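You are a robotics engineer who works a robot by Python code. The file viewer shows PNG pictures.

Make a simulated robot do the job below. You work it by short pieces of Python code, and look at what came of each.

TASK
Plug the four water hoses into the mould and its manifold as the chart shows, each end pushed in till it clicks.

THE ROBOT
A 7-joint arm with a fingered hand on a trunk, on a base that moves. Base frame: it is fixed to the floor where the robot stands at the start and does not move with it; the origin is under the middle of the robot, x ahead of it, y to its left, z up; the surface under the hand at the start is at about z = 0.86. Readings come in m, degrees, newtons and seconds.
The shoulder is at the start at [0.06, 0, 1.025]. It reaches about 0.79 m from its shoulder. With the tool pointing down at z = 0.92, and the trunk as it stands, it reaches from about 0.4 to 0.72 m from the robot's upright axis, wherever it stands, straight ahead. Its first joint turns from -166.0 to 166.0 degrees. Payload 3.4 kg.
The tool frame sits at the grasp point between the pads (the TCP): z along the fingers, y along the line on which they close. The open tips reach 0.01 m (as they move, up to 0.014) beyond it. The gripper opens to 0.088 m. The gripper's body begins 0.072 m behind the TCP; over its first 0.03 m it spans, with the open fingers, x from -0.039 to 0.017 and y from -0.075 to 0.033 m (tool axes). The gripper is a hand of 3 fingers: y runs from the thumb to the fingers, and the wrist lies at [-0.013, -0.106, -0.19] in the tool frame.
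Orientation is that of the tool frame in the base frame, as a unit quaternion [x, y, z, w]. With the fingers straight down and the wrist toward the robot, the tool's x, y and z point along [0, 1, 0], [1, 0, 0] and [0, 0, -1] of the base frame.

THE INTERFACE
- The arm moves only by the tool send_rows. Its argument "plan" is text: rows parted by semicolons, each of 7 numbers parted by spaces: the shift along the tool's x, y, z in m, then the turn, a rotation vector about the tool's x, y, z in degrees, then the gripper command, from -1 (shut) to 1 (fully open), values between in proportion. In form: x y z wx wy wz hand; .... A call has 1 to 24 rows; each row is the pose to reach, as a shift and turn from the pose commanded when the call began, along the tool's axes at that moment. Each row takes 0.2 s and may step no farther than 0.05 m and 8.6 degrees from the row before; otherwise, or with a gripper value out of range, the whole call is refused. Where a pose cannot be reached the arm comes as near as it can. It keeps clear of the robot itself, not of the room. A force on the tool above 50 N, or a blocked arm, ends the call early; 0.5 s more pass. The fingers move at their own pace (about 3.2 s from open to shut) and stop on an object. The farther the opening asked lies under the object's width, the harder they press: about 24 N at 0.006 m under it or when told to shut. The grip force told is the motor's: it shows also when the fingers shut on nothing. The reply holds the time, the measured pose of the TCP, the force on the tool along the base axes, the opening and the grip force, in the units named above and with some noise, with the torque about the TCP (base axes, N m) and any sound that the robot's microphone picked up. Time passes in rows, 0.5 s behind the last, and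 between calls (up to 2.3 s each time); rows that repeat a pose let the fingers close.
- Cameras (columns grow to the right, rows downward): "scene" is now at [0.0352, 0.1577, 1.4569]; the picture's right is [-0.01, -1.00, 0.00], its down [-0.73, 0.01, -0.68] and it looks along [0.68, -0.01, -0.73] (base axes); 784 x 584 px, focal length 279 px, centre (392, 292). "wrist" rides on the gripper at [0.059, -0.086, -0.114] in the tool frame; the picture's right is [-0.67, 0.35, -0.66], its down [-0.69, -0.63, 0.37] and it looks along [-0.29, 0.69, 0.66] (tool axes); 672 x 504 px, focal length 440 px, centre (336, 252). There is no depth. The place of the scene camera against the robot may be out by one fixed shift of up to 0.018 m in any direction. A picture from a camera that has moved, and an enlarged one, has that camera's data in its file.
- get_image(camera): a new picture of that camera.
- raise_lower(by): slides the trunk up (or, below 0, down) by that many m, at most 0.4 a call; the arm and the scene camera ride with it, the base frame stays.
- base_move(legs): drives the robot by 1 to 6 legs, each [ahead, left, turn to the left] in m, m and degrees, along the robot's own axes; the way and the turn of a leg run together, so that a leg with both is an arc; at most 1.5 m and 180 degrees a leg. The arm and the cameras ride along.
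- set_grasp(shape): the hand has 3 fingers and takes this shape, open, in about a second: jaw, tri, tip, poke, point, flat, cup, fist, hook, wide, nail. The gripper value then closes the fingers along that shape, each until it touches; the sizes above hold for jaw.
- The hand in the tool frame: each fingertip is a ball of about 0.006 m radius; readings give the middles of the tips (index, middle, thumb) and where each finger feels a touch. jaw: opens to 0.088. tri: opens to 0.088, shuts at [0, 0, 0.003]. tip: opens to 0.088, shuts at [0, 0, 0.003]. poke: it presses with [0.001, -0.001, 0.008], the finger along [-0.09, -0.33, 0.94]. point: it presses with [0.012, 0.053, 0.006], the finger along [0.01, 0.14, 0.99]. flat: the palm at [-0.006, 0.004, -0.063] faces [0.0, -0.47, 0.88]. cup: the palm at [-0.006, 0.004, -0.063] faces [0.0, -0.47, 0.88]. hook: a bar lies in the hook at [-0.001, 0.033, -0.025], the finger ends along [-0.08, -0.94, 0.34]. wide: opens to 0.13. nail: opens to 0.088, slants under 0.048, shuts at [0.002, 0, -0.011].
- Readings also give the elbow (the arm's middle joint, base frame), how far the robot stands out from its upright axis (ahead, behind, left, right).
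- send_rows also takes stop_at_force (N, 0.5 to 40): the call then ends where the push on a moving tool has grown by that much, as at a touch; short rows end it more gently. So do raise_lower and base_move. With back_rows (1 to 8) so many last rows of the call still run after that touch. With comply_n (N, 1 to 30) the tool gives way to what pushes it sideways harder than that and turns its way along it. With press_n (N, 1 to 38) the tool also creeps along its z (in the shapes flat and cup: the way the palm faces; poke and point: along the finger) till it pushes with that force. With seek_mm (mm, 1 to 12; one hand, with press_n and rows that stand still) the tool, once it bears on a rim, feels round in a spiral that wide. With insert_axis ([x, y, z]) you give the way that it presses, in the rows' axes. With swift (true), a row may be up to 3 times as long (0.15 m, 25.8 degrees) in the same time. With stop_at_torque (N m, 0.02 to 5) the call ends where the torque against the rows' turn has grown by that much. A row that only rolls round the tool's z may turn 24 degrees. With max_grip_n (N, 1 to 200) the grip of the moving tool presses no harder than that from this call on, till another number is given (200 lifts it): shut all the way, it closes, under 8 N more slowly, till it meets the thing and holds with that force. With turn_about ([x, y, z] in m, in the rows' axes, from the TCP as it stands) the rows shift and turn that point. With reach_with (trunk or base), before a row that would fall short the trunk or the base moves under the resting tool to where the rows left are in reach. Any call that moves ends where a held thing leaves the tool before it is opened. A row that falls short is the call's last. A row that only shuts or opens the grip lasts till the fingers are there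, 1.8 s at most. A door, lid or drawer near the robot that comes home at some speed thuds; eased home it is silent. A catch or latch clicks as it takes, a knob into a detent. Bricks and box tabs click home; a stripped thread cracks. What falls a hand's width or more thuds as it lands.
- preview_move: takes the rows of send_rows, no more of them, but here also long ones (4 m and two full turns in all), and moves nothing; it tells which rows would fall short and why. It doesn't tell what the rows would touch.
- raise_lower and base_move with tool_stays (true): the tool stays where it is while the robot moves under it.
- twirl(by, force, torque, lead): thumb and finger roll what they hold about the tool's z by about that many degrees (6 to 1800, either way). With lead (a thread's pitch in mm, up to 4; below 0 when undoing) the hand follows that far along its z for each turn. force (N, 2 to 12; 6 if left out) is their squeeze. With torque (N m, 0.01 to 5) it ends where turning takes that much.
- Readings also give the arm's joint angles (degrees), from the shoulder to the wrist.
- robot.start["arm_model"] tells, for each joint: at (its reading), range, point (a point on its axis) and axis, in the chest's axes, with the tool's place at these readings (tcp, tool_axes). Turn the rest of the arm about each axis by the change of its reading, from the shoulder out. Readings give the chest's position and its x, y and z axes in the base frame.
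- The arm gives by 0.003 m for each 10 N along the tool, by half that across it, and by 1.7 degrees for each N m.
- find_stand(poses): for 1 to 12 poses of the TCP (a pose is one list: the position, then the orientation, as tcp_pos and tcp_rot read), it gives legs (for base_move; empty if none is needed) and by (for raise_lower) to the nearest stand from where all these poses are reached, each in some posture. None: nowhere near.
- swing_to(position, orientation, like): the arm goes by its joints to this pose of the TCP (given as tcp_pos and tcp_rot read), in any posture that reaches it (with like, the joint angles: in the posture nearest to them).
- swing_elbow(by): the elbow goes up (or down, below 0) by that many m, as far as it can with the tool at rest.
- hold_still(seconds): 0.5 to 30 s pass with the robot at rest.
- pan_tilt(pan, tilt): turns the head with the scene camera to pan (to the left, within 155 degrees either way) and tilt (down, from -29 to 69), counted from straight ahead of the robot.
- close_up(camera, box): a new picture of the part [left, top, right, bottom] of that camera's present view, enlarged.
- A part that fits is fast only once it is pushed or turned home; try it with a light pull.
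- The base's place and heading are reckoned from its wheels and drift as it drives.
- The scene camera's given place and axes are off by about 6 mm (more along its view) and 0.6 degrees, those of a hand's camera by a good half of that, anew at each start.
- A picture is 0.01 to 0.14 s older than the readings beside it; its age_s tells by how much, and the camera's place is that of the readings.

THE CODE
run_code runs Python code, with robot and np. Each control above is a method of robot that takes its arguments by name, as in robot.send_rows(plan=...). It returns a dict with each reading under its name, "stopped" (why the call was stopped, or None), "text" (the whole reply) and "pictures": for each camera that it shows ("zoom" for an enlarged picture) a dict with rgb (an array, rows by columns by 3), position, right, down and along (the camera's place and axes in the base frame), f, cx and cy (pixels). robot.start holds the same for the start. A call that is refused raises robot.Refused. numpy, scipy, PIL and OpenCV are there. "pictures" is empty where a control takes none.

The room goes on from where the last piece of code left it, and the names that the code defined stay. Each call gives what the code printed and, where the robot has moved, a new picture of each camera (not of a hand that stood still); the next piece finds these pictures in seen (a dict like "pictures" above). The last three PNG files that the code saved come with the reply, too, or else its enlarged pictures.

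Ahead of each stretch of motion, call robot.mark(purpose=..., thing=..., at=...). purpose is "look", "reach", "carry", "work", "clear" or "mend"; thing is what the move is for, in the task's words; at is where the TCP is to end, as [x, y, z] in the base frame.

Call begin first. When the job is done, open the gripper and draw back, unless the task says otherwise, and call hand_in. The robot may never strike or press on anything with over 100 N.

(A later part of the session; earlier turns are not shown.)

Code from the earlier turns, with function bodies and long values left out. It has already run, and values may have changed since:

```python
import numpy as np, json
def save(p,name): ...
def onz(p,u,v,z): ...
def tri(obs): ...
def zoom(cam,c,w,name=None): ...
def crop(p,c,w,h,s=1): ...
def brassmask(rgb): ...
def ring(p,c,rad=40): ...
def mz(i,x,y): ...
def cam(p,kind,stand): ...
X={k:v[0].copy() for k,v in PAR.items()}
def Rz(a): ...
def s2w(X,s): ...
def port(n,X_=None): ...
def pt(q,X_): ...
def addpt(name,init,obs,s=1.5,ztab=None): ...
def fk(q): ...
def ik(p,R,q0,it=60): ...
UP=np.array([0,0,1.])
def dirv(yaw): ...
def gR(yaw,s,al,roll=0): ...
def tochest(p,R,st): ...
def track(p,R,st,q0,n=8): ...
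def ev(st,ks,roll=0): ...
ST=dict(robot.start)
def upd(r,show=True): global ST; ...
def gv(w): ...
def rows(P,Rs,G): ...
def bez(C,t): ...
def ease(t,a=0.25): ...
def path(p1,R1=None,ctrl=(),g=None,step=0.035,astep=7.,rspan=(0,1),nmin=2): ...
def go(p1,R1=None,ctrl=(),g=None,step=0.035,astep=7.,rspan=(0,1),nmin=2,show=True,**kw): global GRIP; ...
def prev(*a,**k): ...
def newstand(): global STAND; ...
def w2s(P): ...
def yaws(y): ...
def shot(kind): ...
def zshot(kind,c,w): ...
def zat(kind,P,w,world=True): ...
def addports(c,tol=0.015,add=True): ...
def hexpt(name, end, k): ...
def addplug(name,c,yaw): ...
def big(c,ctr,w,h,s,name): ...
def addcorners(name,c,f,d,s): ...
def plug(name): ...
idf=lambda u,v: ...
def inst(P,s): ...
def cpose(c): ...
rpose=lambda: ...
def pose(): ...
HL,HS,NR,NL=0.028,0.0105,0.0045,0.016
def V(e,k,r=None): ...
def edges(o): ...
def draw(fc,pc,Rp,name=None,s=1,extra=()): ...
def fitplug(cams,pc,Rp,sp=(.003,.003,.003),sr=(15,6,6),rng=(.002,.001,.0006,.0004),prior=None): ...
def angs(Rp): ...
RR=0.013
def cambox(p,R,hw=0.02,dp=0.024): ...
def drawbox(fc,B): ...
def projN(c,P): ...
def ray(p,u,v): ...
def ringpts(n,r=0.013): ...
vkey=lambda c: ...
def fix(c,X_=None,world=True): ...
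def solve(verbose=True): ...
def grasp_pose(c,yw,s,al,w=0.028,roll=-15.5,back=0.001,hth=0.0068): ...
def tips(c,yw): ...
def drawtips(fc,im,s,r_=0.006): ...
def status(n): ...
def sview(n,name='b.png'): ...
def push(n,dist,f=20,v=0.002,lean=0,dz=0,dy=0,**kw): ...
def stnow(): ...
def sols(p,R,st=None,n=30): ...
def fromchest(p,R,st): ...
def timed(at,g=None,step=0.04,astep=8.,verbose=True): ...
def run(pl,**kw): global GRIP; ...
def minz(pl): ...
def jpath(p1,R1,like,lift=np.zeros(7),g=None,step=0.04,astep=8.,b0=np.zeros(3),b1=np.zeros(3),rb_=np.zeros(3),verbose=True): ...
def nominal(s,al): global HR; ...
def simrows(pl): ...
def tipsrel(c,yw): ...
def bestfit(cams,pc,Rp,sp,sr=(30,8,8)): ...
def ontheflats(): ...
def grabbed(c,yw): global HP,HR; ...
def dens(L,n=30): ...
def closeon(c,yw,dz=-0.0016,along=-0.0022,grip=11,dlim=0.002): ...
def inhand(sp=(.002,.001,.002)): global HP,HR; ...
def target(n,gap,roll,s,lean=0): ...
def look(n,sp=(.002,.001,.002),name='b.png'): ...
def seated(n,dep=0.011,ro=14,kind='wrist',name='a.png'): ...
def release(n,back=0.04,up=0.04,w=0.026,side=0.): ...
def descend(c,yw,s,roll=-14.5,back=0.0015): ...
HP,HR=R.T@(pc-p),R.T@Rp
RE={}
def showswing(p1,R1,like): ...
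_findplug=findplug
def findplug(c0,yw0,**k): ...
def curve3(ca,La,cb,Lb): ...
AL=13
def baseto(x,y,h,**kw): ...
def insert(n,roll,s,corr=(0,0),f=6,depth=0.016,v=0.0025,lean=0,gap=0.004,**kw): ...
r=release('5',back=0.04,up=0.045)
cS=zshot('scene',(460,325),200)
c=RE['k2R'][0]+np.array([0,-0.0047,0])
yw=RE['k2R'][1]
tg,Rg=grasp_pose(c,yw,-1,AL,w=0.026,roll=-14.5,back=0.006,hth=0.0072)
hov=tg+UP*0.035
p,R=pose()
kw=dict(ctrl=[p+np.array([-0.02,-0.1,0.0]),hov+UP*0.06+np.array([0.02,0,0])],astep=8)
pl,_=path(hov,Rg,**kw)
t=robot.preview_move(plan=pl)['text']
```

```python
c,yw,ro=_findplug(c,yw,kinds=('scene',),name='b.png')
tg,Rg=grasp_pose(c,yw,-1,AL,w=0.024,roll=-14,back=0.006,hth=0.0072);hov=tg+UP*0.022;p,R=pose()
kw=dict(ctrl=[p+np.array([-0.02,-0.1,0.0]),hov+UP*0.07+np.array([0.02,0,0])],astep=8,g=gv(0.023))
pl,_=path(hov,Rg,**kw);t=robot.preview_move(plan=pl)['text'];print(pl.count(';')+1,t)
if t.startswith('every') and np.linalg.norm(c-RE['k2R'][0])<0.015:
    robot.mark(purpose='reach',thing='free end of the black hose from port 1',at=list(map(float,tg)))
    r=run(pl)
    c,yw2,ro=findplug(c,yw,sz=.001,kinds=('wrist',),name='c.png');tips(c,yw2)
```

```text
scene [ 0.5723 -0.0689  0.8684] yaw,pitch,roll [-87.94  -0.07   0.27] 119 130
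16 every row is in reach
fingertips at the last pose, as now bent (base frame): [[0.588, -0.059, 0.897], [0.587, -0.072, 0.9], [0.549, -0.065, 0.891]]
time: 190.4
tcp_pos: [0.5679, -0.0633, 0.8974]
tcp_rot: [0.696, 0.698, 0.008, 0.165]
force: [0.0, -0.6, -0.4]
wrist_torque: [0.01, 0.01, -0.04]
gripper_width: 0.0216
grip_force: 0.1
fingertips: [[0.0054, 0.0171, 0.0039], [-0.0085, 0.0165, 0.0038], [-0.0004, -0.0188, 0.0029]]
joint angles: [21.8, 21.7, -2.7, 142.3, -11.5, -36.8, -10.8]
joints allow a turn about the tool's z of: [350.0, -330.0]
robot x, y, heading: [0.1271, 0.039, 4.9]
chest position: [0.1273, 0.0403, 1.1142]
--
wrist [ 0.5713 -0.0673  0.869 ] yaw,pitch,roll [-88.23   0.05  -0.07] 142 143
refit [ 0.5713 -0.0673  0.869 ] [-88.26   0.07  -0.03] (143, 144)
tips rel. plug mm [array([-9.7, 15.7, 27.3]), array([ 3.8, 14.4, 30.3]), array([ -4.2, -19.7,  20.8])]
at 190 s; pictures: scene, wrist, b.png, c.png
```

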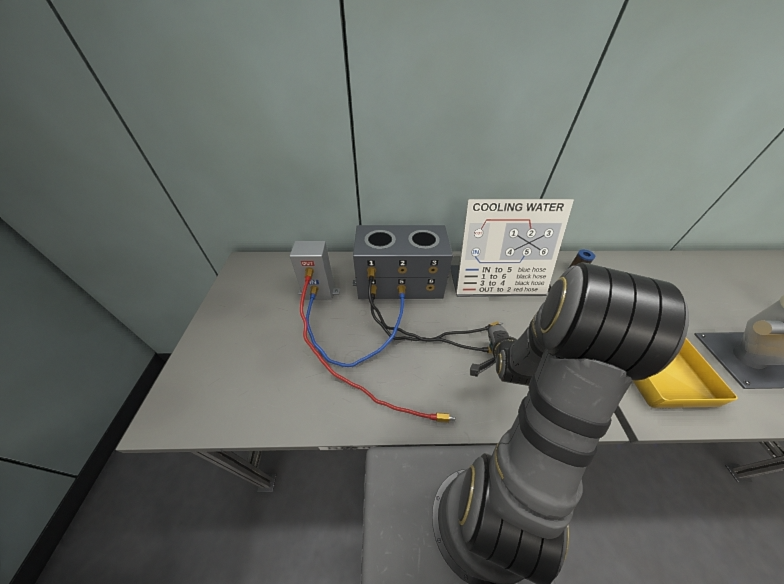

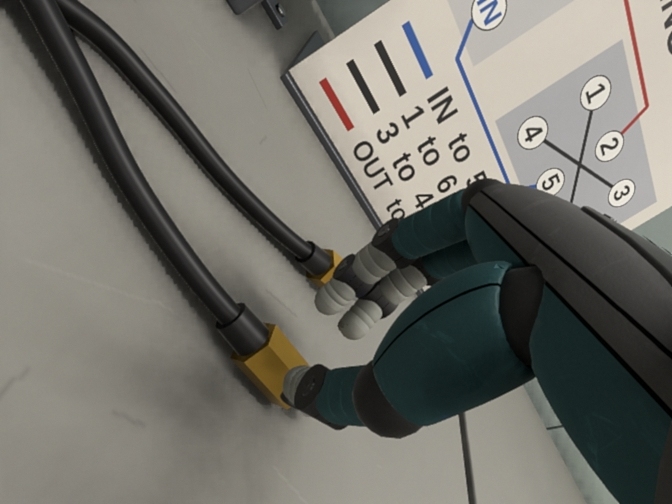

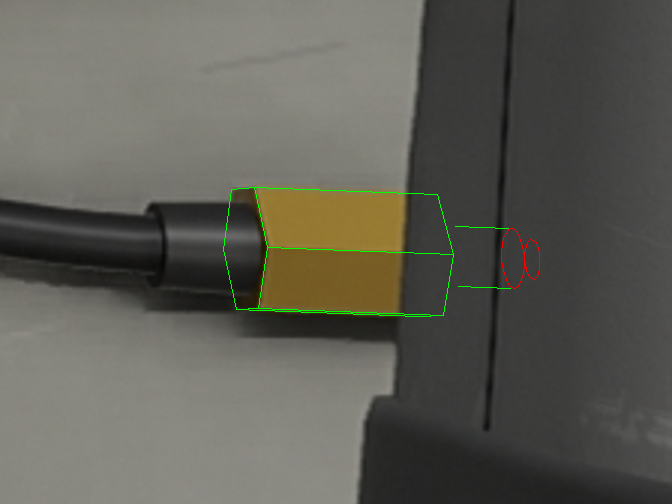

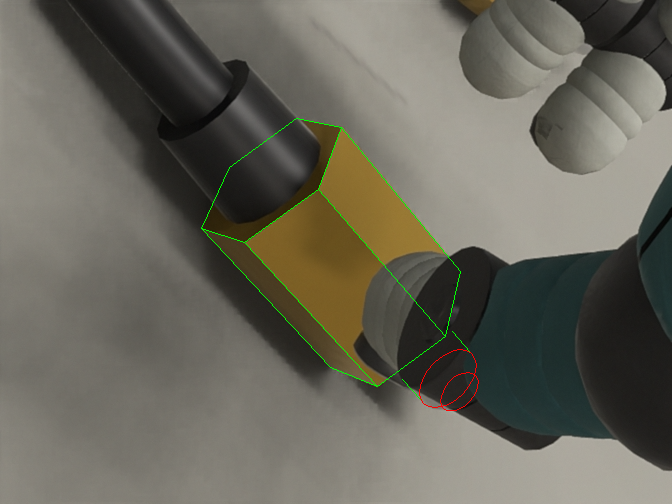

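```python
def pick(c,yw,s,roll=-14):
    c,ok=descend(c,yw,s,roll=roll,back=0.006 if s<0 else 0.0015)
    T=tipsrel(c,yw);m=((T[0]+T[1])/2+T[2])/2
    if T[2][2]<0.0 and ('touch' in ST or ST['stopped']): closeon(c,yw,dz=float(np.clip(0.0008-m[2],-0.0023,-0.0014)),along=-0.003,dlim=0.0015)
yw=-88.2;pick(c,yw,-1)
```

```text
time: 192.5
tcp_pos: [0.5688, -0.0627, 0.875]
tcp_rot: [0.696, 0.698, 0.008, 0.165]
force: [-1.1, -0.3, 0.0]
wrist_torque: [0.02, 0.03, -0.02]
gripper_width: 0.0216
grip_force: 0.0
fingertips: [[0.0054, 0.0171, 0.0039], [-0.0085, 0.0165, 0.0038], [-0.0004, -0.0188, 0.0029]]
touch: [-, -, [0.003, -0.0213, 0.0103]]
joint angles: [21.5, 27.6, -2.9, 140.8, -10.4, -41.1, -11.7]
joints allow a turn about the tool's z of: [350.0, -320.0]
robot x, y, heading: [0.1271, 0.039, 4.9]
chest position: [0.1273, 0.0403, 1.1141]
stopped in row 7: the force on the tool changed by as much as was asked; the commanded pose now lies on the row's line, as far along as the tool got
--
[ 0.5704 -0.0613  0.8735] [ 0.57   -0.0629  0.874 ]
wrist [ 0.5716 -0.0682  0.8685] yaw,pitch,roll [-88.13  -0.17   0.03] 104 108
refit [ 0.5716 -0.0682  0.8686] [-88.19  -0.13  -0.  ] (97, 100)
tips rel. plug mm [array([-9.7, 16.4,  4.7]), array([ 3.9, 15.1,  7.7]), array([ -4.2, -19. ,  -1.8])]
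line 0.0022 dz,dl,da [-0.0014  0.0015 -0.0001]
time: 193.8
tcp_pos: [0.5712, -0.0621, 0.8744]
tcp_rot: [0.696, 0.698, 0.009, 0.165]
force: [0.6, -0.6, 1.9]
mean force: [-0.64, -0.16, 2.45]
wrist_torque: [0.03, -0.02, -0.01]
gripper_width: 0.0124
grip_force: 11.1
fingertips: [[0.0049, 0.0118, 0.0032], [-0.009, 0.0122, 0.0035], [0.0006, -0.0137, 0.0023]]
touch: [[0.0047, 0.009, 0.0046], [-0.0088, 0.0076, 0.0045], [-0.0002, -0.0095, 0.0043]]
joint angles: [21.3, 27.9, -2.8, 140.4, -10.1, -41.1, -11.8]
joints allow a turn about the tool's z of: [350.0, -330.0]
robot x, y, heading: [0.1271, 0.039, 4.9]
chest position: [0.1271, 0.0403, 1.1142]
--
[ 0.5723 -0.0672  0.8687] [-88.18   0.2   -0.26] 69 73
in hand [-0.0042 -0.0006  0.0063] [-0.9746 -0.0006  0.2238]
tips (along, up the flat, out, flat) [(-9.5, -2.4, 12.2, 30.0), (4.1, 0.2, 13.3, 30.0), (-5.5, 6.2, 11.9, 210.0)]
at 194 s; pictures: scene, wrist, b.png, a.png
```

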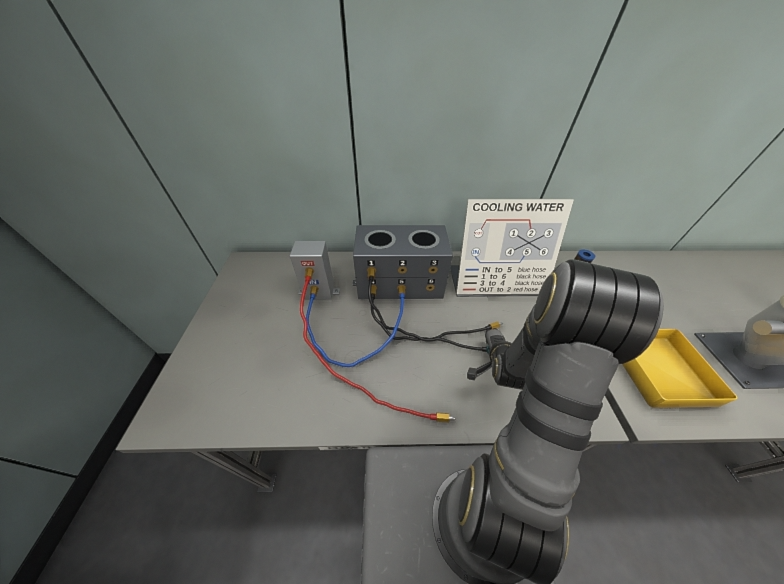

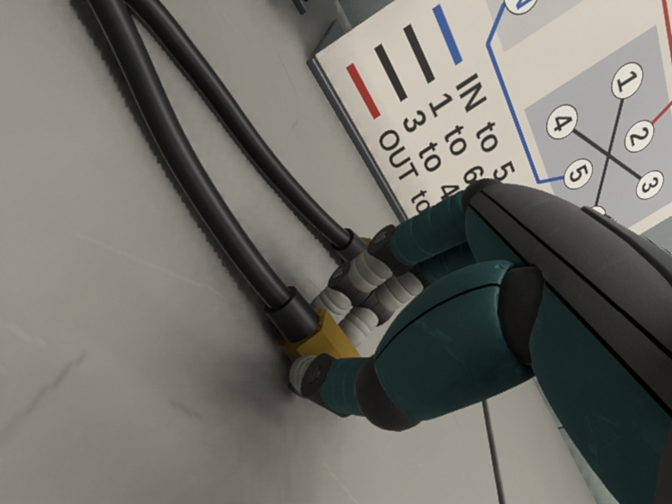

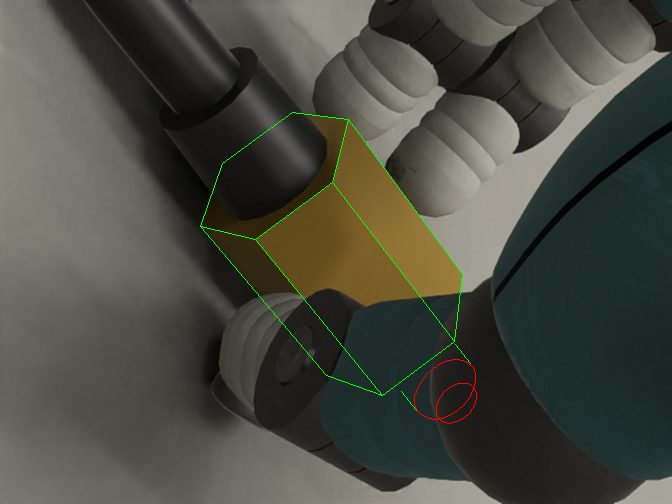

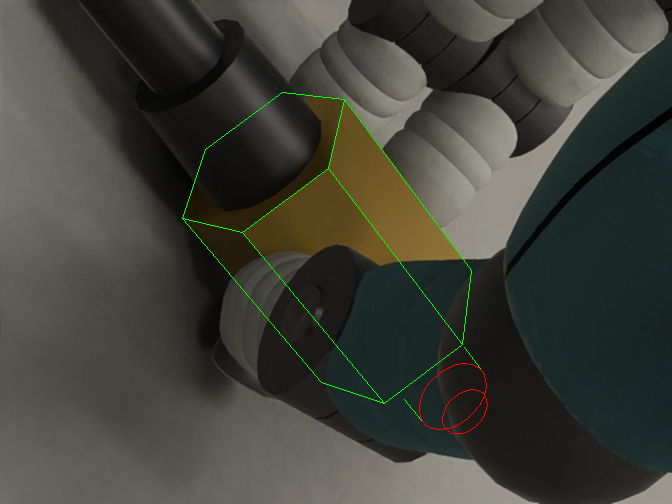

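```python
def reseat(c,yw,dz,da=0.):
    p,R=pose();D=dirv(yw)*da
    P=[p,p+UP*dz*.4+D*.5,p+UP*dz*.65+D,p+UP*dz*.85+D]+[p+UP*dz+D]*4
    r=run(rows(P,[R]*8,[gv(0.021)]*3+[-1]*5),max_grip_n=11)
    p,R=pose();lat=np.cross(UP,dirv(yw));grabbed(c+lat*((p+R[:,2]*0.003-c)@lat),yw)
p,R=pose();c=p+R@HP
robot.mark(purpose='mend',thing='free end of the black hose from port 1',at=list(map(float,p-UP*0.002)))
reseat(c,yw,-0.0027,-0.0005)
```

```text
time: 196.7
tcp_pos: [0.5703, -0.0627, 0.8734]
tcp_rot: [0.697, 0.698, 0.008, 0.166]
force: [-2.0, -0.6, 8.2]
mean force: [-1.2, -0.14, 8.54]
wrist_torque: [-0.01, 0.07, -0.01]
gripper_width: 0.0149
grip_force: 10.7
fingertips: [[0.0058, 0.012, 0.0045], [-0.0101, 0.0115, 0.0033], [-0.001, -0.0152, 0.0026]]
touch: [[0.006, 0.0087, 0.0052], [-0.0095, 0.0083, 0.0042], [0.0002, -0.0129, 0.005]]
joint angles: [21.1, 28.3, -2.8, 140.3, -9.7, -41.4, -12.0]
joints allow a turn about the tool's z of: [340.0, -330.0]
robot x, y, heading: [0.1271, 0.039, 4.9]
chest position: [0.1259, 0.0392, 1.1148]
--
[ 0.5721 -0.0676  0.8689] [-86.76   0.17  -1.29] 79 79
in hand [-0.0051 -0.0012  0.0047] [-0.9728  0.0255  0.2302]
tips (along, up the flat, out, flat) [(-10.3, -5.6, 12.5, 30.0), (4.8, -0.7, 12.9, 30.0), (-4.8, 4.6, 13.1, 210.0)]
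at 197 s; pictures: scene, wrist, a.png
```

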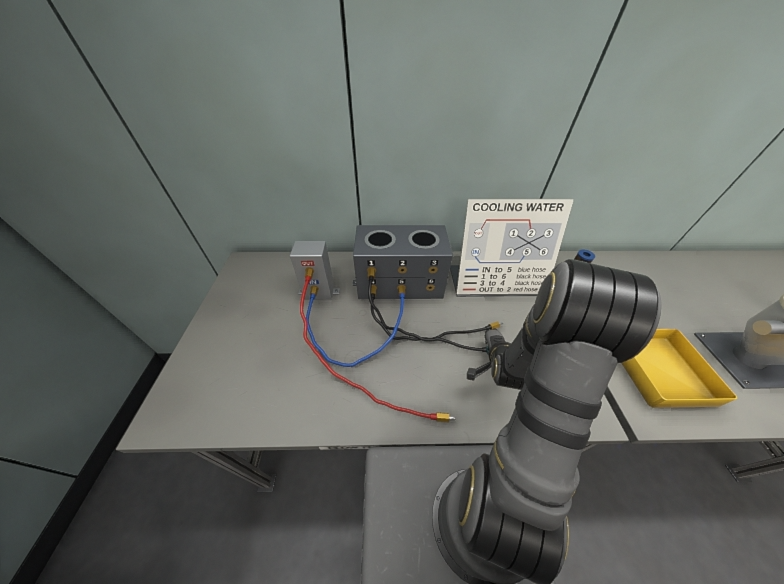

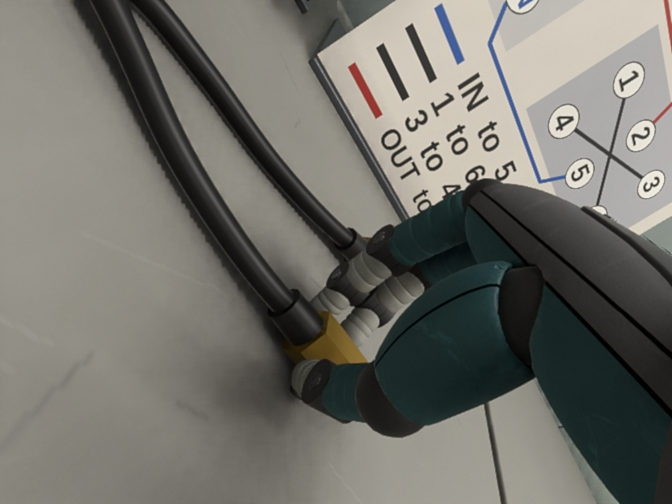

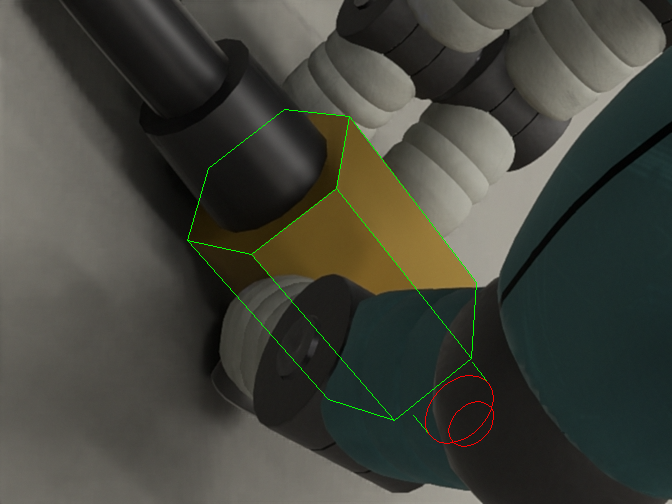

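```python
p,R=pose();e=p+np.array([0.025,0.006,0.045]);R1=gR(-76,-1,AL+2,-14)
robot.mark(purpose='carry',thing='black hose end to port 6',at=list(map(float,target('6',0.02,-12,-1)[0])))
r=go(e,R1,ctrl=[p+UP*0.03],rspan=(0.3,1),step=0.01);inhand()
```

```text
time: 199.2
tcp_pos: [0.5951, -0.0557, 0.9156]
tcp_rot: [0.618, 0.767, 0.018, 0.174]
force: [-0.7, -0.1, -1.2]
wrist_torque: [0.06, 0.02, -0.01]
gripper_width: 0.0149
grip_force: 8.4
fingertips: [[0.0051, 0.0124, 0.0032], [-0.0087, 0.0122, 0.0031], [-0.001, -0.0152, 0.0026]]
touch: [[0.0045, 0.0085, 0.0038], [-0.0085, 0.0078, 0.0037], [-0.0012, -0.0105, 0.003]]
joint angles: [27.2, 21.0, 0.2, 136.4, -32.3, -32.5, -3.2]
joints allow a turn about the tool's z of: [360.0, -310.0]
robot x, y, heading: [0.1271, 0.039, 4.9]
chest position: [0.1268, 0.0399, 1.1152]
--
tcp [ 0.5976 -0.056   0.9146] in hand [-0.0046 -0.0015  0.0058] [-0.9869  0.0257  0.1592] yaw,pitch,roll [-75.86   5.82  -4.73] inl 93 97
tips (along, up the flat, out, flat) [(-9.6, -1.8, 14.1, 30.0), (4.0, 0.6, 14.0, 30.0), (-4.4, 5.1, 12.8, 210.0)]
at 199 s; pictures: scene, wrist, a.png
```

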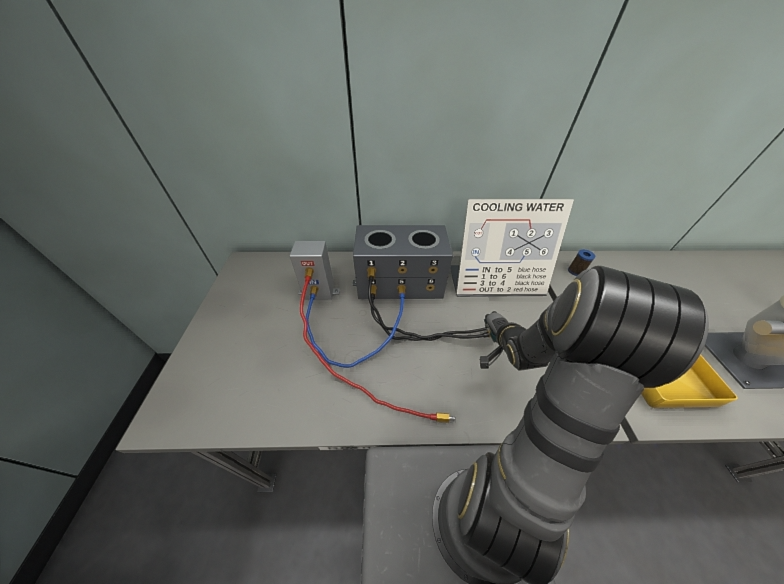

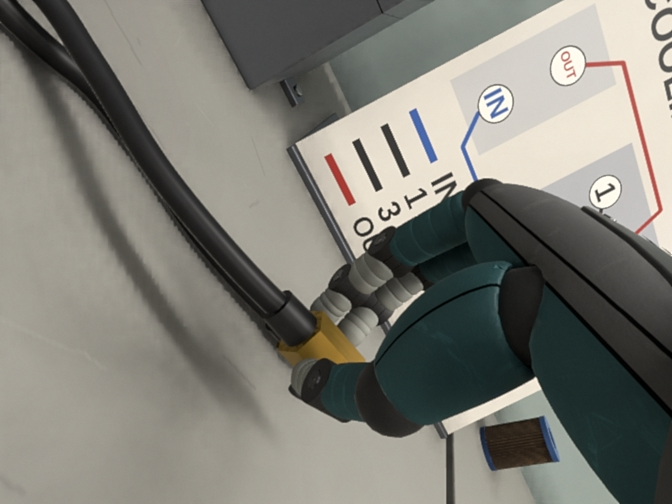

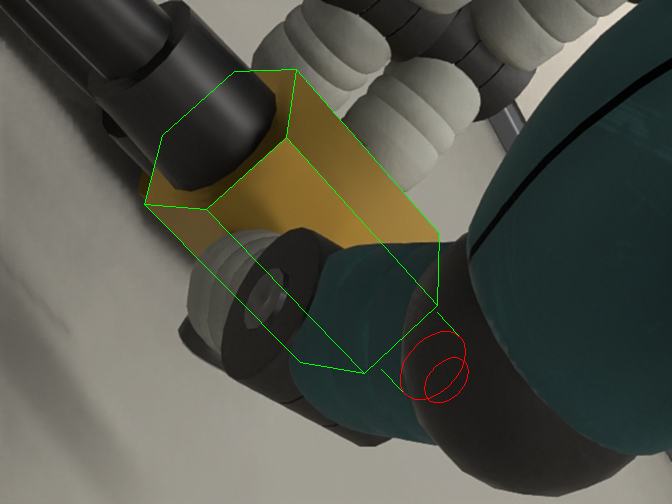

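```python
import inspect
from PIL import Image
a=robot.get_image(camera='scene')['pictures']['scene'];Image.fromarray(a['rgb']).resize((1568,1168),Image.LANCZOS).save('a.png')
b=robot.get_image(camera='wrist')['pictures']['wrist'];Image.fromarray(b['rgb']).save('b.png')
print(pose(),ST['text'])
for n in ['1','2','3','4','5','6']: print(n,w2s(port(n)))
print(target('6',0.02,-14,-1,3.5))
```

```text
(array([ 0.5976, -0.056 ,  0.9146]), array([[-0.1747,  0.9404,  0.2918],
       [ 0.953 ,  0.2359, -0.19  ],
       [-0.2475,  0.2449, -0.9374]])) time: 199.2
tcp_pos: [0.5951, -0.0557, 0.9156]
tcp_rot: [0.618, 0.767, 0.018, 0.174]
force: [-0.7, -0.1, -1.2]
wrist_torque: [0.06, 0.02, -0.01]
gripper_width: 0.0149
grip_force: 8.4
shape: jaw
fingertips: [[0.0051, 0.0124, 0.0032], [-0.0087, 0.0122, 0.0031], [-0.001, -0.0152, 0.0026]]
touch: [[0.0045, 0.0085, 0.0038], [-0.0085, 0.0078, 0.0037], [-0.0012, -0.0105, 0.003]]
joint angles: [27.2, 21.0, 0.2, 136.4, -32.3, -32.5, -3.2]
elbow: [0.3039, -0.0023, 1.3455]
joints allow a turn about the tool's z of: [360.0, -310.0]
trunk travel left (down, up): [-0.588, 0.002]
robot x, y, heading: [0.1271, 0.039, 4.9]
stands out: [0.497, 0.261, 0.28, 0.278]
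chest position: [0.1268, 0.0399, 1.1152]
chest axes: [[0.9961, 0.0888, 0.0003], [-0.0888, 0.9961, -0.0003], [-0.0003, 0.0003, 1.0]]
head pan, tilt: [-0.7, 47.1]
1 [0.7384 0.2853 0.9895]
2 [0.7466 0.1956 0.9895]
3 [0.7549 0.1059 0.9895]
4 [0.7384 0.2853 0.9145]
5 [0.7466 0.1956 0.9145]
6 [0.7549 0.1059 0.9145]
(array([0.6994, 0.1012, 0.9175]), array([[-0.9777, -0.0781,  0.1951],
       [-0.0267,  0.967 ,  0.2533],
       [-0.2084,  0.2424, -0.9475]]), array([0.9958, 0.0917, 0.    ]))
at 199 s; pictures: a.png, b.png
```

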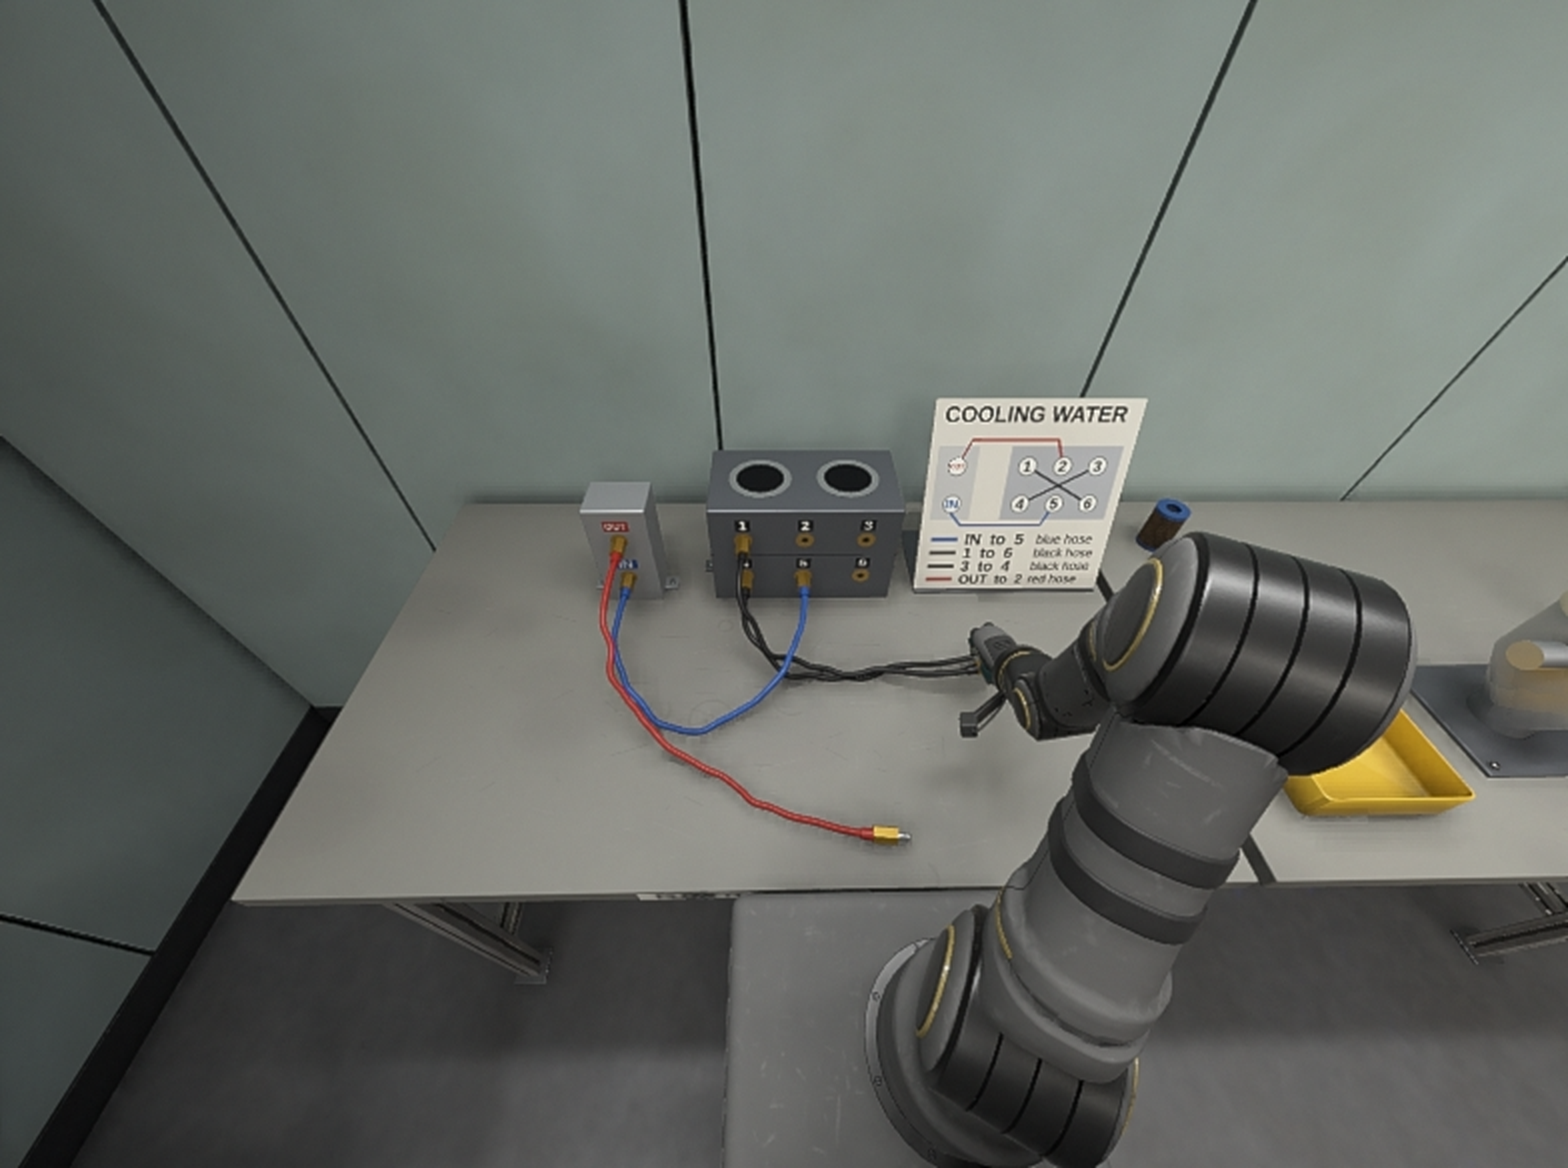

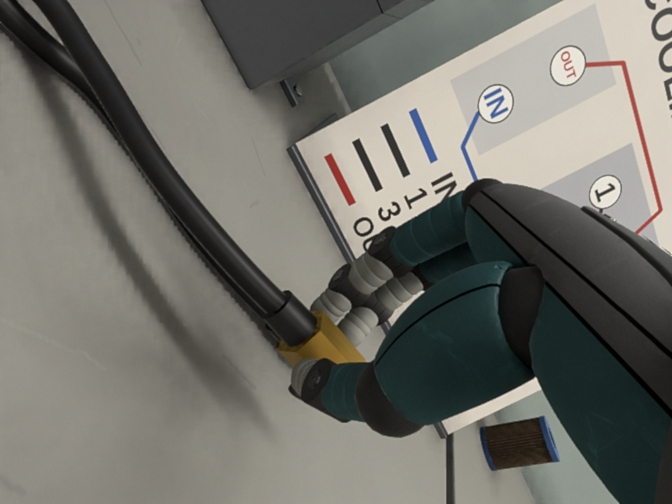

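```python
tp,tR,d=target('6',0.022,-14,-1,3.5);tp=tp+UP*0.002
robot.mark(purpose='carry',thing='black hose end to port 6',at=list(map(float,tp)))
pl,g=path(tp,tR,ctrl=[np.array([0.665,-0.025,0.93]),np.array([0.685,0.07,0.925])],step=0.02,astep=5.5,rspan=(0,0.97))
print(pl.count(';')+1,robot.preview_move(plan=pl)['text']);simrows(pl)
t=robot.preview_move(plan=pl)['text']
if t.startswith('every'):
    r=run(pl,max_grip_n=15)
    e=look('6')
```

```text
21 every row is in reach
fingertips at the last pose, as now bent (base frame): [[0.691, 0.113, 0.919], [0.705, 0.113, 0.922], [0.699, 0.087, 0.915]]
model: q [  19.   56.    6.   71. -127.  -68.   44.] err 0.0 lowest elbow z 1.235
time: 201.6
tcp_pos: [0.6613, 0.0147, 0.9264]
tcp_rot: [0.336, 0.927, 0.074, 0.149]
force: [-0.5, 0.1, 0.0]
wrist_torque: [-0.01, 0.03, 0.02]
gripper_width: 0.0
grip_force: 6.2
fingertips: [[0.0047, 0.0027, 0.0043], [-0.0091, 0.0028, 0.0031], [0.0003, -0.0064, 0.003]]
joint angles: [31.1, 33.1, 7.5, 111.2, -94.1, -38.6, 31.5]
joints allow a turn about the tool's z of: [360.0, -280.0]
robot x, y, heading: [0.1271, 0.039, 4.9]
chest position: [0.127, 0.0398, 1.1152]
stopped in row 10: the held thing left the tool; the commanded pose is now the measured one
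--
tcp [0.6624 0.0148 0.9259] in hand [-0.0045 -0.0017  0.0061] [-0.9822 -0.0083  0.1878] yaw,pitch,roll [-39.31   2.54  -5.04] inl 2 4
tips (along, up the flat, out, flat) [(-9.5, -0.8, 4.2, 30.0), (3.9, 2.9, 5.2, 30.0), (-5.3, -2.1, 4.8, 150.0)]
port yaw 5.26
tcp [0.6624 0.0148 0.9259] tip - port (ahead,left,up) mm [ -75.2 -107.7    7.6]
at 202 s; pictures: scene, wrist, a.png, b.png
```

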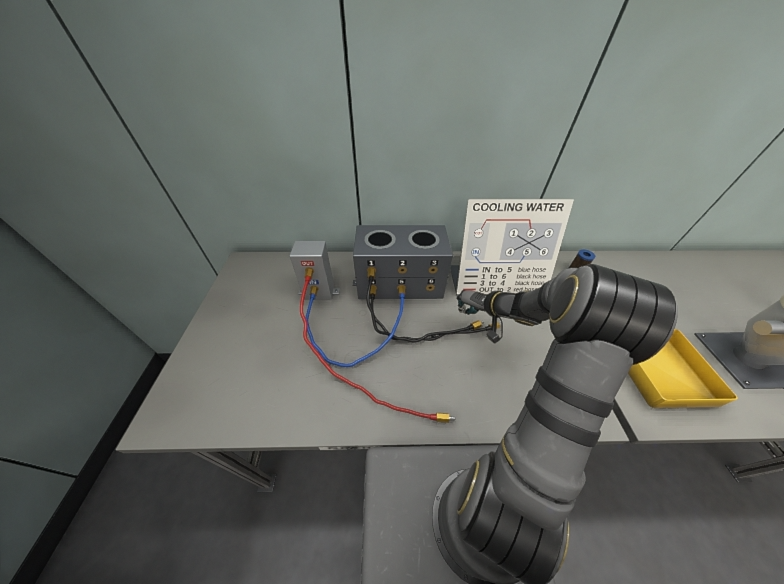

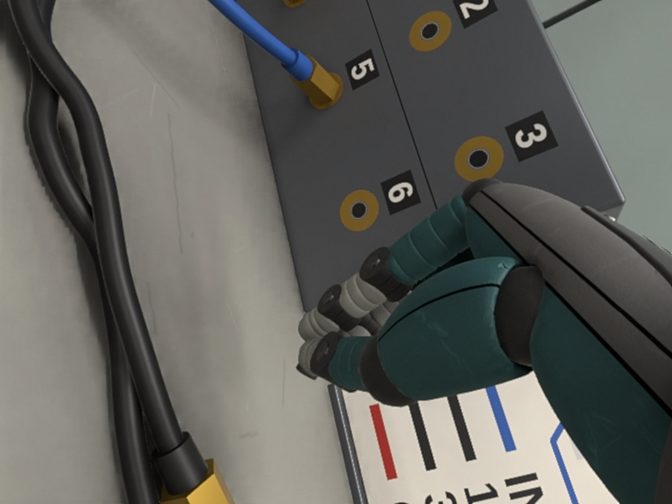

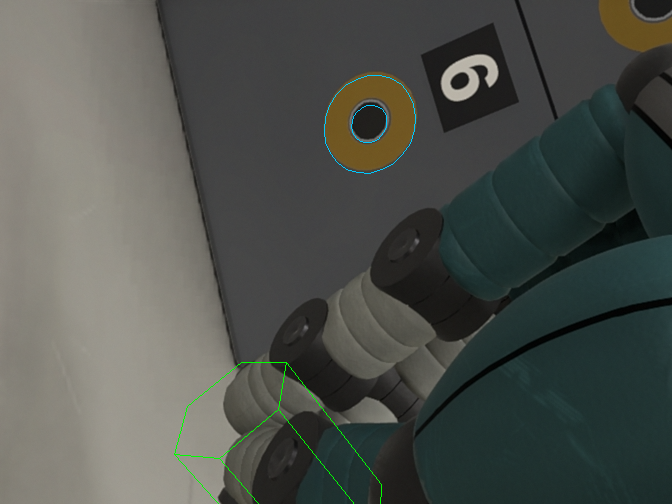

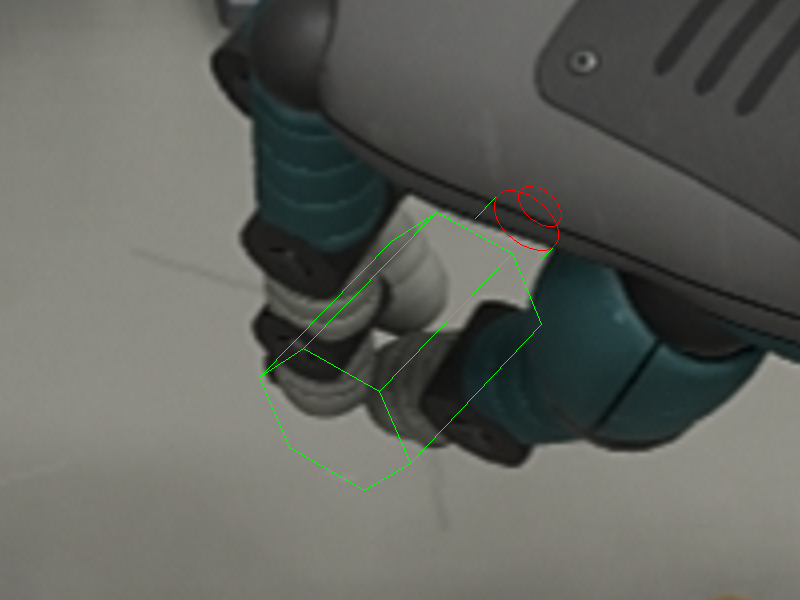

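```python
z=robot.close_up(camera='scene',box=[425,285,555,382])['pictures']['zoom'];save(z,'a.png')
z2=robot.close_up(camera='scene',box=[350,240,530,375])['pictures']['zoom'];save(z2,'b.png')
z3=robot.close_up(camera='wrist',box=[0,250,338,504])['pictures']['zoom'];save(z3,'c.png')
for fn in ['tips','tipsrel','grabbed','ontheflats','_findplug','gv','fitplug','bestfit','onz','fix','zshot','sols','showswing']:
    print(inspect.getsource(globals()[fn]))
print(HL,NL,RR,X)
```

```text
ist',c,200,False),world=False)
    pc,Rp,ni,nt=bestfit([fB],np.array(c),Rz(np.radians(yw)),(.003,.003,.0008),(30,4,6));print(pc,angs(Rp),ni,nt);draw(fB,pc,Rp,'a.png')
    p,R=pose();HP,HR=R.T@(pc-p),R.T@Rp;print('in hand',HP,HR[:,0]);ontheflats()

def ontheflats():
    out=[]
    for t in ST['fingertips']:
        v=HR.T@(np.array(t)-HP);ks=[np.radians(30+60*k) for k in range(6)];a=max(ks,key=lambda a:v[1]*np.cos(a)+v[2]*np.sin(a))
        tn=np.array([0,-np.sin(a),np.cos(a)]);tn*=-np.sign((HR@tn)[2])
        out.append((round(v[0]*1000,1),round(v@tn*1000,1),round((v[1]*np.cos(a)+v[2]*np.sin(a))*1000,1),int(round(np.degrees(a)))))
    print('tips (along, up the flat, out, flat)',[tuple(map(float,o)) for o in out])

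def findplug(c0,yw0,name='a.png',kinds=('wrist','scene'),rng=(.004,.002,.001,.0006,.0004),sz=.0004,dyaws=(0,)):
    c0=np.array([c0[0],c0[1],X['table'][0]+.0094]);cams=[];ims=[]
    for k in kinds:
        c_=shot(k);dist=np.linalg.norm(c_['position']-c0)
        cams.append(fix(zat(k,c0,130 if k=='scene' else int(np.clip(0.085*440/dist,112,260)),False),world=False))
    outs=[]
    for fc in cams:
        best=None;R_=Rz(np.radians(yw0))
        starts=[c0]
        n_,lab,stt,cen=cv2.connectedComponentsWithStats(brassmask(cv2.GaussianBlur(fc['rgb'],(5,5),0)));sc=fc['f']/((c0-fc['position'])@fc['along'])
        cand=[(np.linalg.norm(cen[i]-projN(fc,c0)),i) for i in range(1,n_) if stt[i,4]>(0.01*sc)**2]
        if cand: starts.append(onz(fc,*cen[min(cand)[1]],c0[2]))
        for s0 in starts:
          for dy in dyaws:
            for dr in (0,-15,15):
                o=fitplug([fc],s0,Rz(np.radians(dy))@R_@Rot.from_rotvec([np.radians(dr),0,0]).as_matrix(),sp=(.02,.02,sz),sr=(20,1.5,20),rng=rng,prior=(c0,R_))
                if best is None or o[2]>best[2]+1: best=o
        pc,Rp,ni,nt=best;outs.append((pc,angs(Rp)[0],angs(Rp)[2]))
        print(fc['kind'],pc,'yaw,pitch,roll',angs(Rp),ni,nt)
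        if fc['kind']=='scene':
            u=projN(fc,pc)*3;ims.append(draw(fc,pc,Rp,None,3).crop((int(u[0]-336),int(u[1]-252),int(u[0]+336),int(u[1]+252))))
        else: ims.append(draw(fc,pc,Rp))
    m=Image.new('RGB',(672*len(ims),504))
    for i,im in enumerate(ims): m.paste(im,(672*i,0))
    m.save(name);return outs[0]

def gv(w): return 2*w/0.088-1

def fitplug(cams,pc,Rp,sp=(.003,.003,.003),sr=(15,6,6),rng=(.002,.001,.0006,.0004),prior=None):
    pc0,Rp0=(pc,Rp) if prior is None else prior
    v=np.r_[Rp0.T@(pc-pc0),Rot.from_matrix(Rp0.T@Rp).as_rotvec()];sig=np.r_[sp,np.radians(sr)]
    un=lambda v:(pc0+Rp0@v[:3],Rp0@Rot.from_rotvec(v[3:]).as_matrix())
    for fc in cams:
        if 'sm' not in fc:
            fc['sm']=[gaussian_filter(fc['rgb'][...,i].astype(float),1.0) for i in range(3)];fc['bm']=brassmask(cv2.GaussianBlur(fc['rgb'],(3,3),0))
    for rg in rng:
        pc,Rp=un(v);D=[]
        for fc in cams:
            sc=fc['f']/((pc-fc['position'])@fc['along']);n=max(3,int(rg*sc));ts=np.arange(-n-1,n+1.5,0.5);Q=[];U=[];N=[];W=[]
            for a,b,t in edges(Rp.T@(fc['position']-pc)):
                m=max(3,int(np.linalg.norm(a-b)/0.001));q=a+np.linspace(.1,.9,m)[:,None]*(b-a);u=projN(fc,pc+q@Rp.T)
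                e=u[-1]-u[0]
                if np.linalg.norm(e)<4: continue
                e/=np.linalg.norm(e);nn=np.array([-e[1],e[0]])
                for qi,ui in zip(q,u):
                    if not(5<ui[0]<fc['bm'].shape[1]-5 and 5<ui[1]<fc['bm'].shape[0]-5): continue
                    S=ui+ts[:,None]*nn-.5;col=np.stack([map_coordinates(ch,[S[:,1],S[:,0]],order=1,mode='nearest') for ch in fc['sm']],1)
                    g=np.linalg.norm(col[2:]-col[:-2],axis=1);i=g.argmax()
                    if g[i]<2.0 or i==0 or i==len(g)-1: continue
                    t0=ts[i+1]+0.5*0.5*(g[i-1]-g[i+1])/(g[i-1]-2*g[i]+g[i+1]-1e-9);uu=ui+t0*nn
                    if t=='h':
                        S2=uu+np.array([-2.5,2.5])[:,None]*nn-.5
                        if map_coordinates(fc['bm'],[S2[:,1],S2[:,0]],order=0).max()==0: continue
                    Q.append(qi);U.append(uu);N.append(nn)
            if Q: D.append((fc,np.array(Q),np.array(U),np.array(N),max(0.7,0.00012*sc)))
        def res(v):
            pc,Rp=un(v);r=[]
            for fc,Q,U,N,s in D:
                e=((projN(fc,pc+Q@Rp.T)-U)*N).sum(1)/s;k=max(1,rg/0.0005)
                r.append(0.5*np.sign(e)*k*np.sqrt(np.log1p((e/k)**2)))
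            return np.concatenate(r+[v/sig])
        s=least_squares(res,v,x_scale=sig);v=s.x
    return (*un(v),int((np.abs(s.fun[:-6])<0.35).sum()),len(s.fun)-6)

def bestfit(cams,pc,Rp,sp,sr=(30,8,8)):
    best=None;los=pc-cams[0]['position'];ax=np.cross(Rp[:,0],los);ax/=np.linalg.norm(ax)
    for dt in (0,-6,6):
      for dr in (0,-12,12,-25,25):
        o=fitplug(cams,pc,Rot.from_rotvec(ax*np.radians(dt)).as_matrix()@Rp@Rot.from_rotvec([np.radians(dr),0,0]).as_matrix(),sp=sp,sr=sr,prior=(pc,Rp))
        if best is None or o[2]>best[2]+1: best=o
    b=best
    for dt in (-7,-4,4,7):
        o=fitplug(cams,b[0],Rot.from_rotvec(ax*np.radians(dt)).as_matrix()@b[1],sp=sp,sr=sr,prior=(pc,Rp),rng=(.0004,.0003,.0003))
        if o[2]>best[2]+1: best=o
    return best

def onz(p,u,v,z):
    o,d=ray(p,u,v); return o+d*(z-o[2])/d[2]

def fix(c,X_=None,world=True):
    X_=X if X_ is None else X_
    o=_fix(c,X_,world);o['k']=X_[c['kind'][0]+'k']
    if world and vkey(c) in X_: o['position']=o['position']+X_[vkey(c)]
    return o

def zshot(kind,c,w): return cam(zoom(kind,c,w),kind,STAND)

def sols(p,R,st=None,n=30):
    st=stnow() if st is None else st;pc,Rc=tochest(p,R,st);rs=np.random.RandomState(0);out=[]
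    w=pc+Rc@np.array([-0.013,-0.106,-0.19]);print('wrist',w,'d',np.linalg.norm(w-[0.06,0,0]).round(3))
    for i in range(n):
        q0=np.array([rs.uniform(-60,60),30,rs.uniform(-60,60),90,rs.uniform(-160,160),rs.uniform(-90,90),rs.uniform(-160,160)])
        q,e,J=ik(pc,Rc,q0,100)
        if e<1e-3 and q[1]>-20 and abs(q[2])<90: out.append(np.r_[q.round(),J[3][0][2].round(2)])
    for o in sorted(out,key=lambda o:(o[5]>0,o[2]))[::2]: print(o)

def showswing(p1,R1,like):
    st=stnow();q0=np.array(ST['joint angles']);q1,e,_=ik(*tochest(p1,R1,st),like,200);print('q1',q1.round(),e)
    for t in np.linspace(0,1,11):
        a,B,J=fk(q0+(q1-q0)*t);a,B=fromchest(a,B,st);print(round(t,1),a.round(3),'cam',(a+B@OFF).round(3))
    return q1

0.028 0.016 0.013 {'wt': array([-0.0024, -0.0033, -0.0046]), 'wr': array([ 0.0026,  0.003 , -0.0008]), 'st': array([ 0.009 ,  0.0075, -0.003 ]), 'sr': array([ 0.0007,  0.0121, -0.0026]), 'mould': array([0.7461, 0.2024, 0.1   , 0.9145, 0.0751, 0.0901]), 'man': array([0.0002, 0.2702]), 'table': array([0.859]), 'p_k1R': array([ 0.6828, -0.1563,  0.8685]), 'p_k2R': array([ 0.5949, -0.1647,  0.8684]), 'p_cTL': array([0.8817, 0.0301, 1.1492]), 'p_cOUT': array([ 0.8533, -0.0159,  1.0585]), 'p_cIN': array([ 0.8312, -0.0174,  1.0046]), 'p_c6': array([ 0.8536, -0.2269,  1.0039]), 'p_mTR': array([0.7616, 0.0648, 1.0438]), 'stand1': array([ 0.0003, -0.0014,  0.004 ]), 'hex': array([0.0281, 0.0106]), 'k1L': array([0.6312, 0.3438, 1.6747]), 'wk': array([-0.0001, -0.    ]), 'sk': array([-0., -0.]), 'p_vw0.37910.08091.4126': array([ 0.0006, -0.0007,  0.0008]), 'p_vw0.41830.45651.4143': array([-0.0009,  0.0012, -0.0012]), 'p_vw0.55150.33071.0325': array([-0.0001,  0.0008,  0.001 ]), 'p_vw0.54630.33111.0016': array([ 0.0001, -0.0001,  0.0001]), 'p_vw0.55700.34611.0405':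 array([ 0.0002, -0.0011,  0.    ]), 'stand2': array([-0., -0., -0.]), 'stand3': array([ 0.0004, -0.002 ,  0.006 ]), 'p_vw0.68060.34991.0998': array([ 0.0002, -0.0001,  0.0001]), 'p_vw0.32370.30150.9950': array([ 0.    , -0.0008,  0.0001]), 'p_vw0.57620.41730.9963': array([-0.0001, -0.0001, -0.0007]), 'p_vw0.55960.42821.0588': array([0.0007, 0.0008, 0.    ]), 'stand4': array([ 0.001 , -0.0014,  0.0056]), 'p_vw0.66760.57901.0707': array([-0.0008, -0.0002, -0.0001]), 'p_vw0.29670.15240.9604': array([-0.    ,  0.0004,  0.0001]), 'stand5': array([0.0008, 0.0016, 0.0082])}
at 202 s; pictures: a.png, b.png, c.png
```

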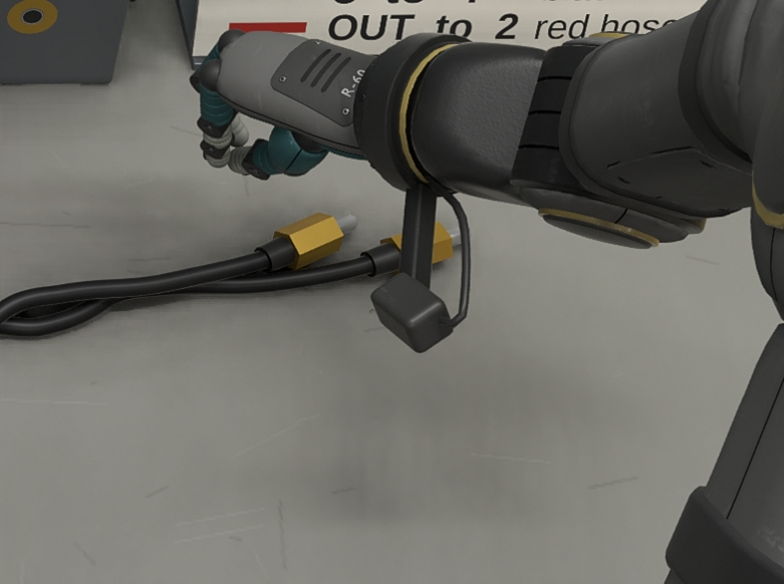

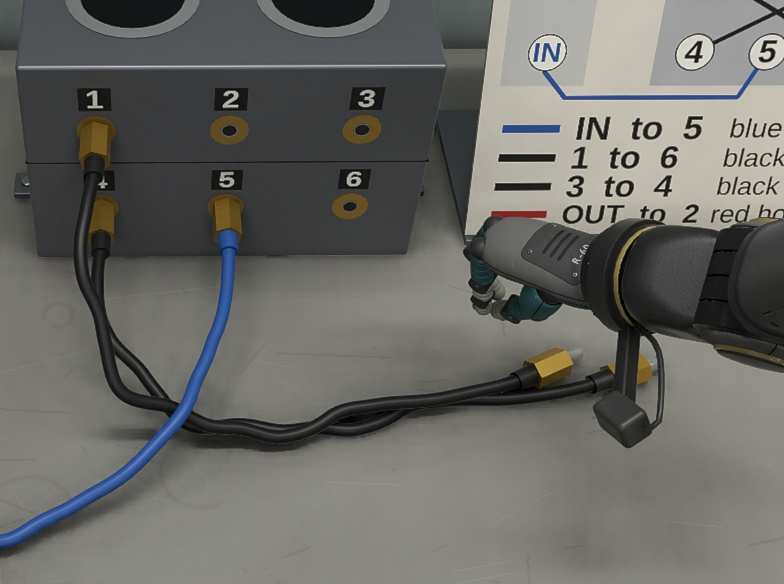

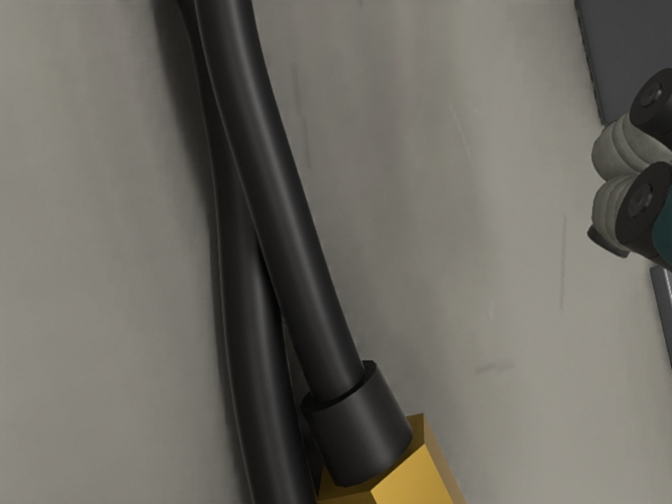

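```python
sc=fix(shot('scene'),world=False)
c0=onz(sc,425+309*130/784,285+240*97/584,0.8684);print(c0)
c,yw,ro=findplug(c0,-58,kinds=('scene',),sz=.002,name='a.png',dyaws=(-10,0,10))
c1=onz(sc,425+420*130/784,285+248*97/584,0.8684);print(c1)
fz=fix(zat('scene',c,130,False),world=False)
u=projN(fz,c);print(u)
im=Image.fromarray(fz['rgb']).crop((int(u[0]-150),int(u[1]-100),int(u[0]+180),int(u[1]+100))).resize((1320,800),Image.LANCZOS)
from PIL import ImageDraw
dr=ImageDraw.Draw(im);n_=dirv(yw);lat=np.cross(UP,n_)
for a in range(-40,61,10):
    for l in range(-40,31,10):
        q=c+n_*a/1000+lat*l/1000;q[2]=0.864;v=(projN(fz,q)-np.array([int(u[0]-150),int(u[1]-100)]))*4
        dr.ellipse([v[0]-2,v[1]-2,v[0]+2,v[1]+2],fill=(255,0,0) if (a==0 or l==0) else (0,255,255))
im.save('b.png')
```

```text
[ 0.6561 -0.0341  0.8684]
scene [ 0.6554 -0.033   0.8687] yaw,pitch,roll [-58.52  -2.61  23.01] 170 178
[ 0.6556 -0.0884  0.8684]
[391.7074 288.9058]
at 202 s; pictures: a.png, b.png
```

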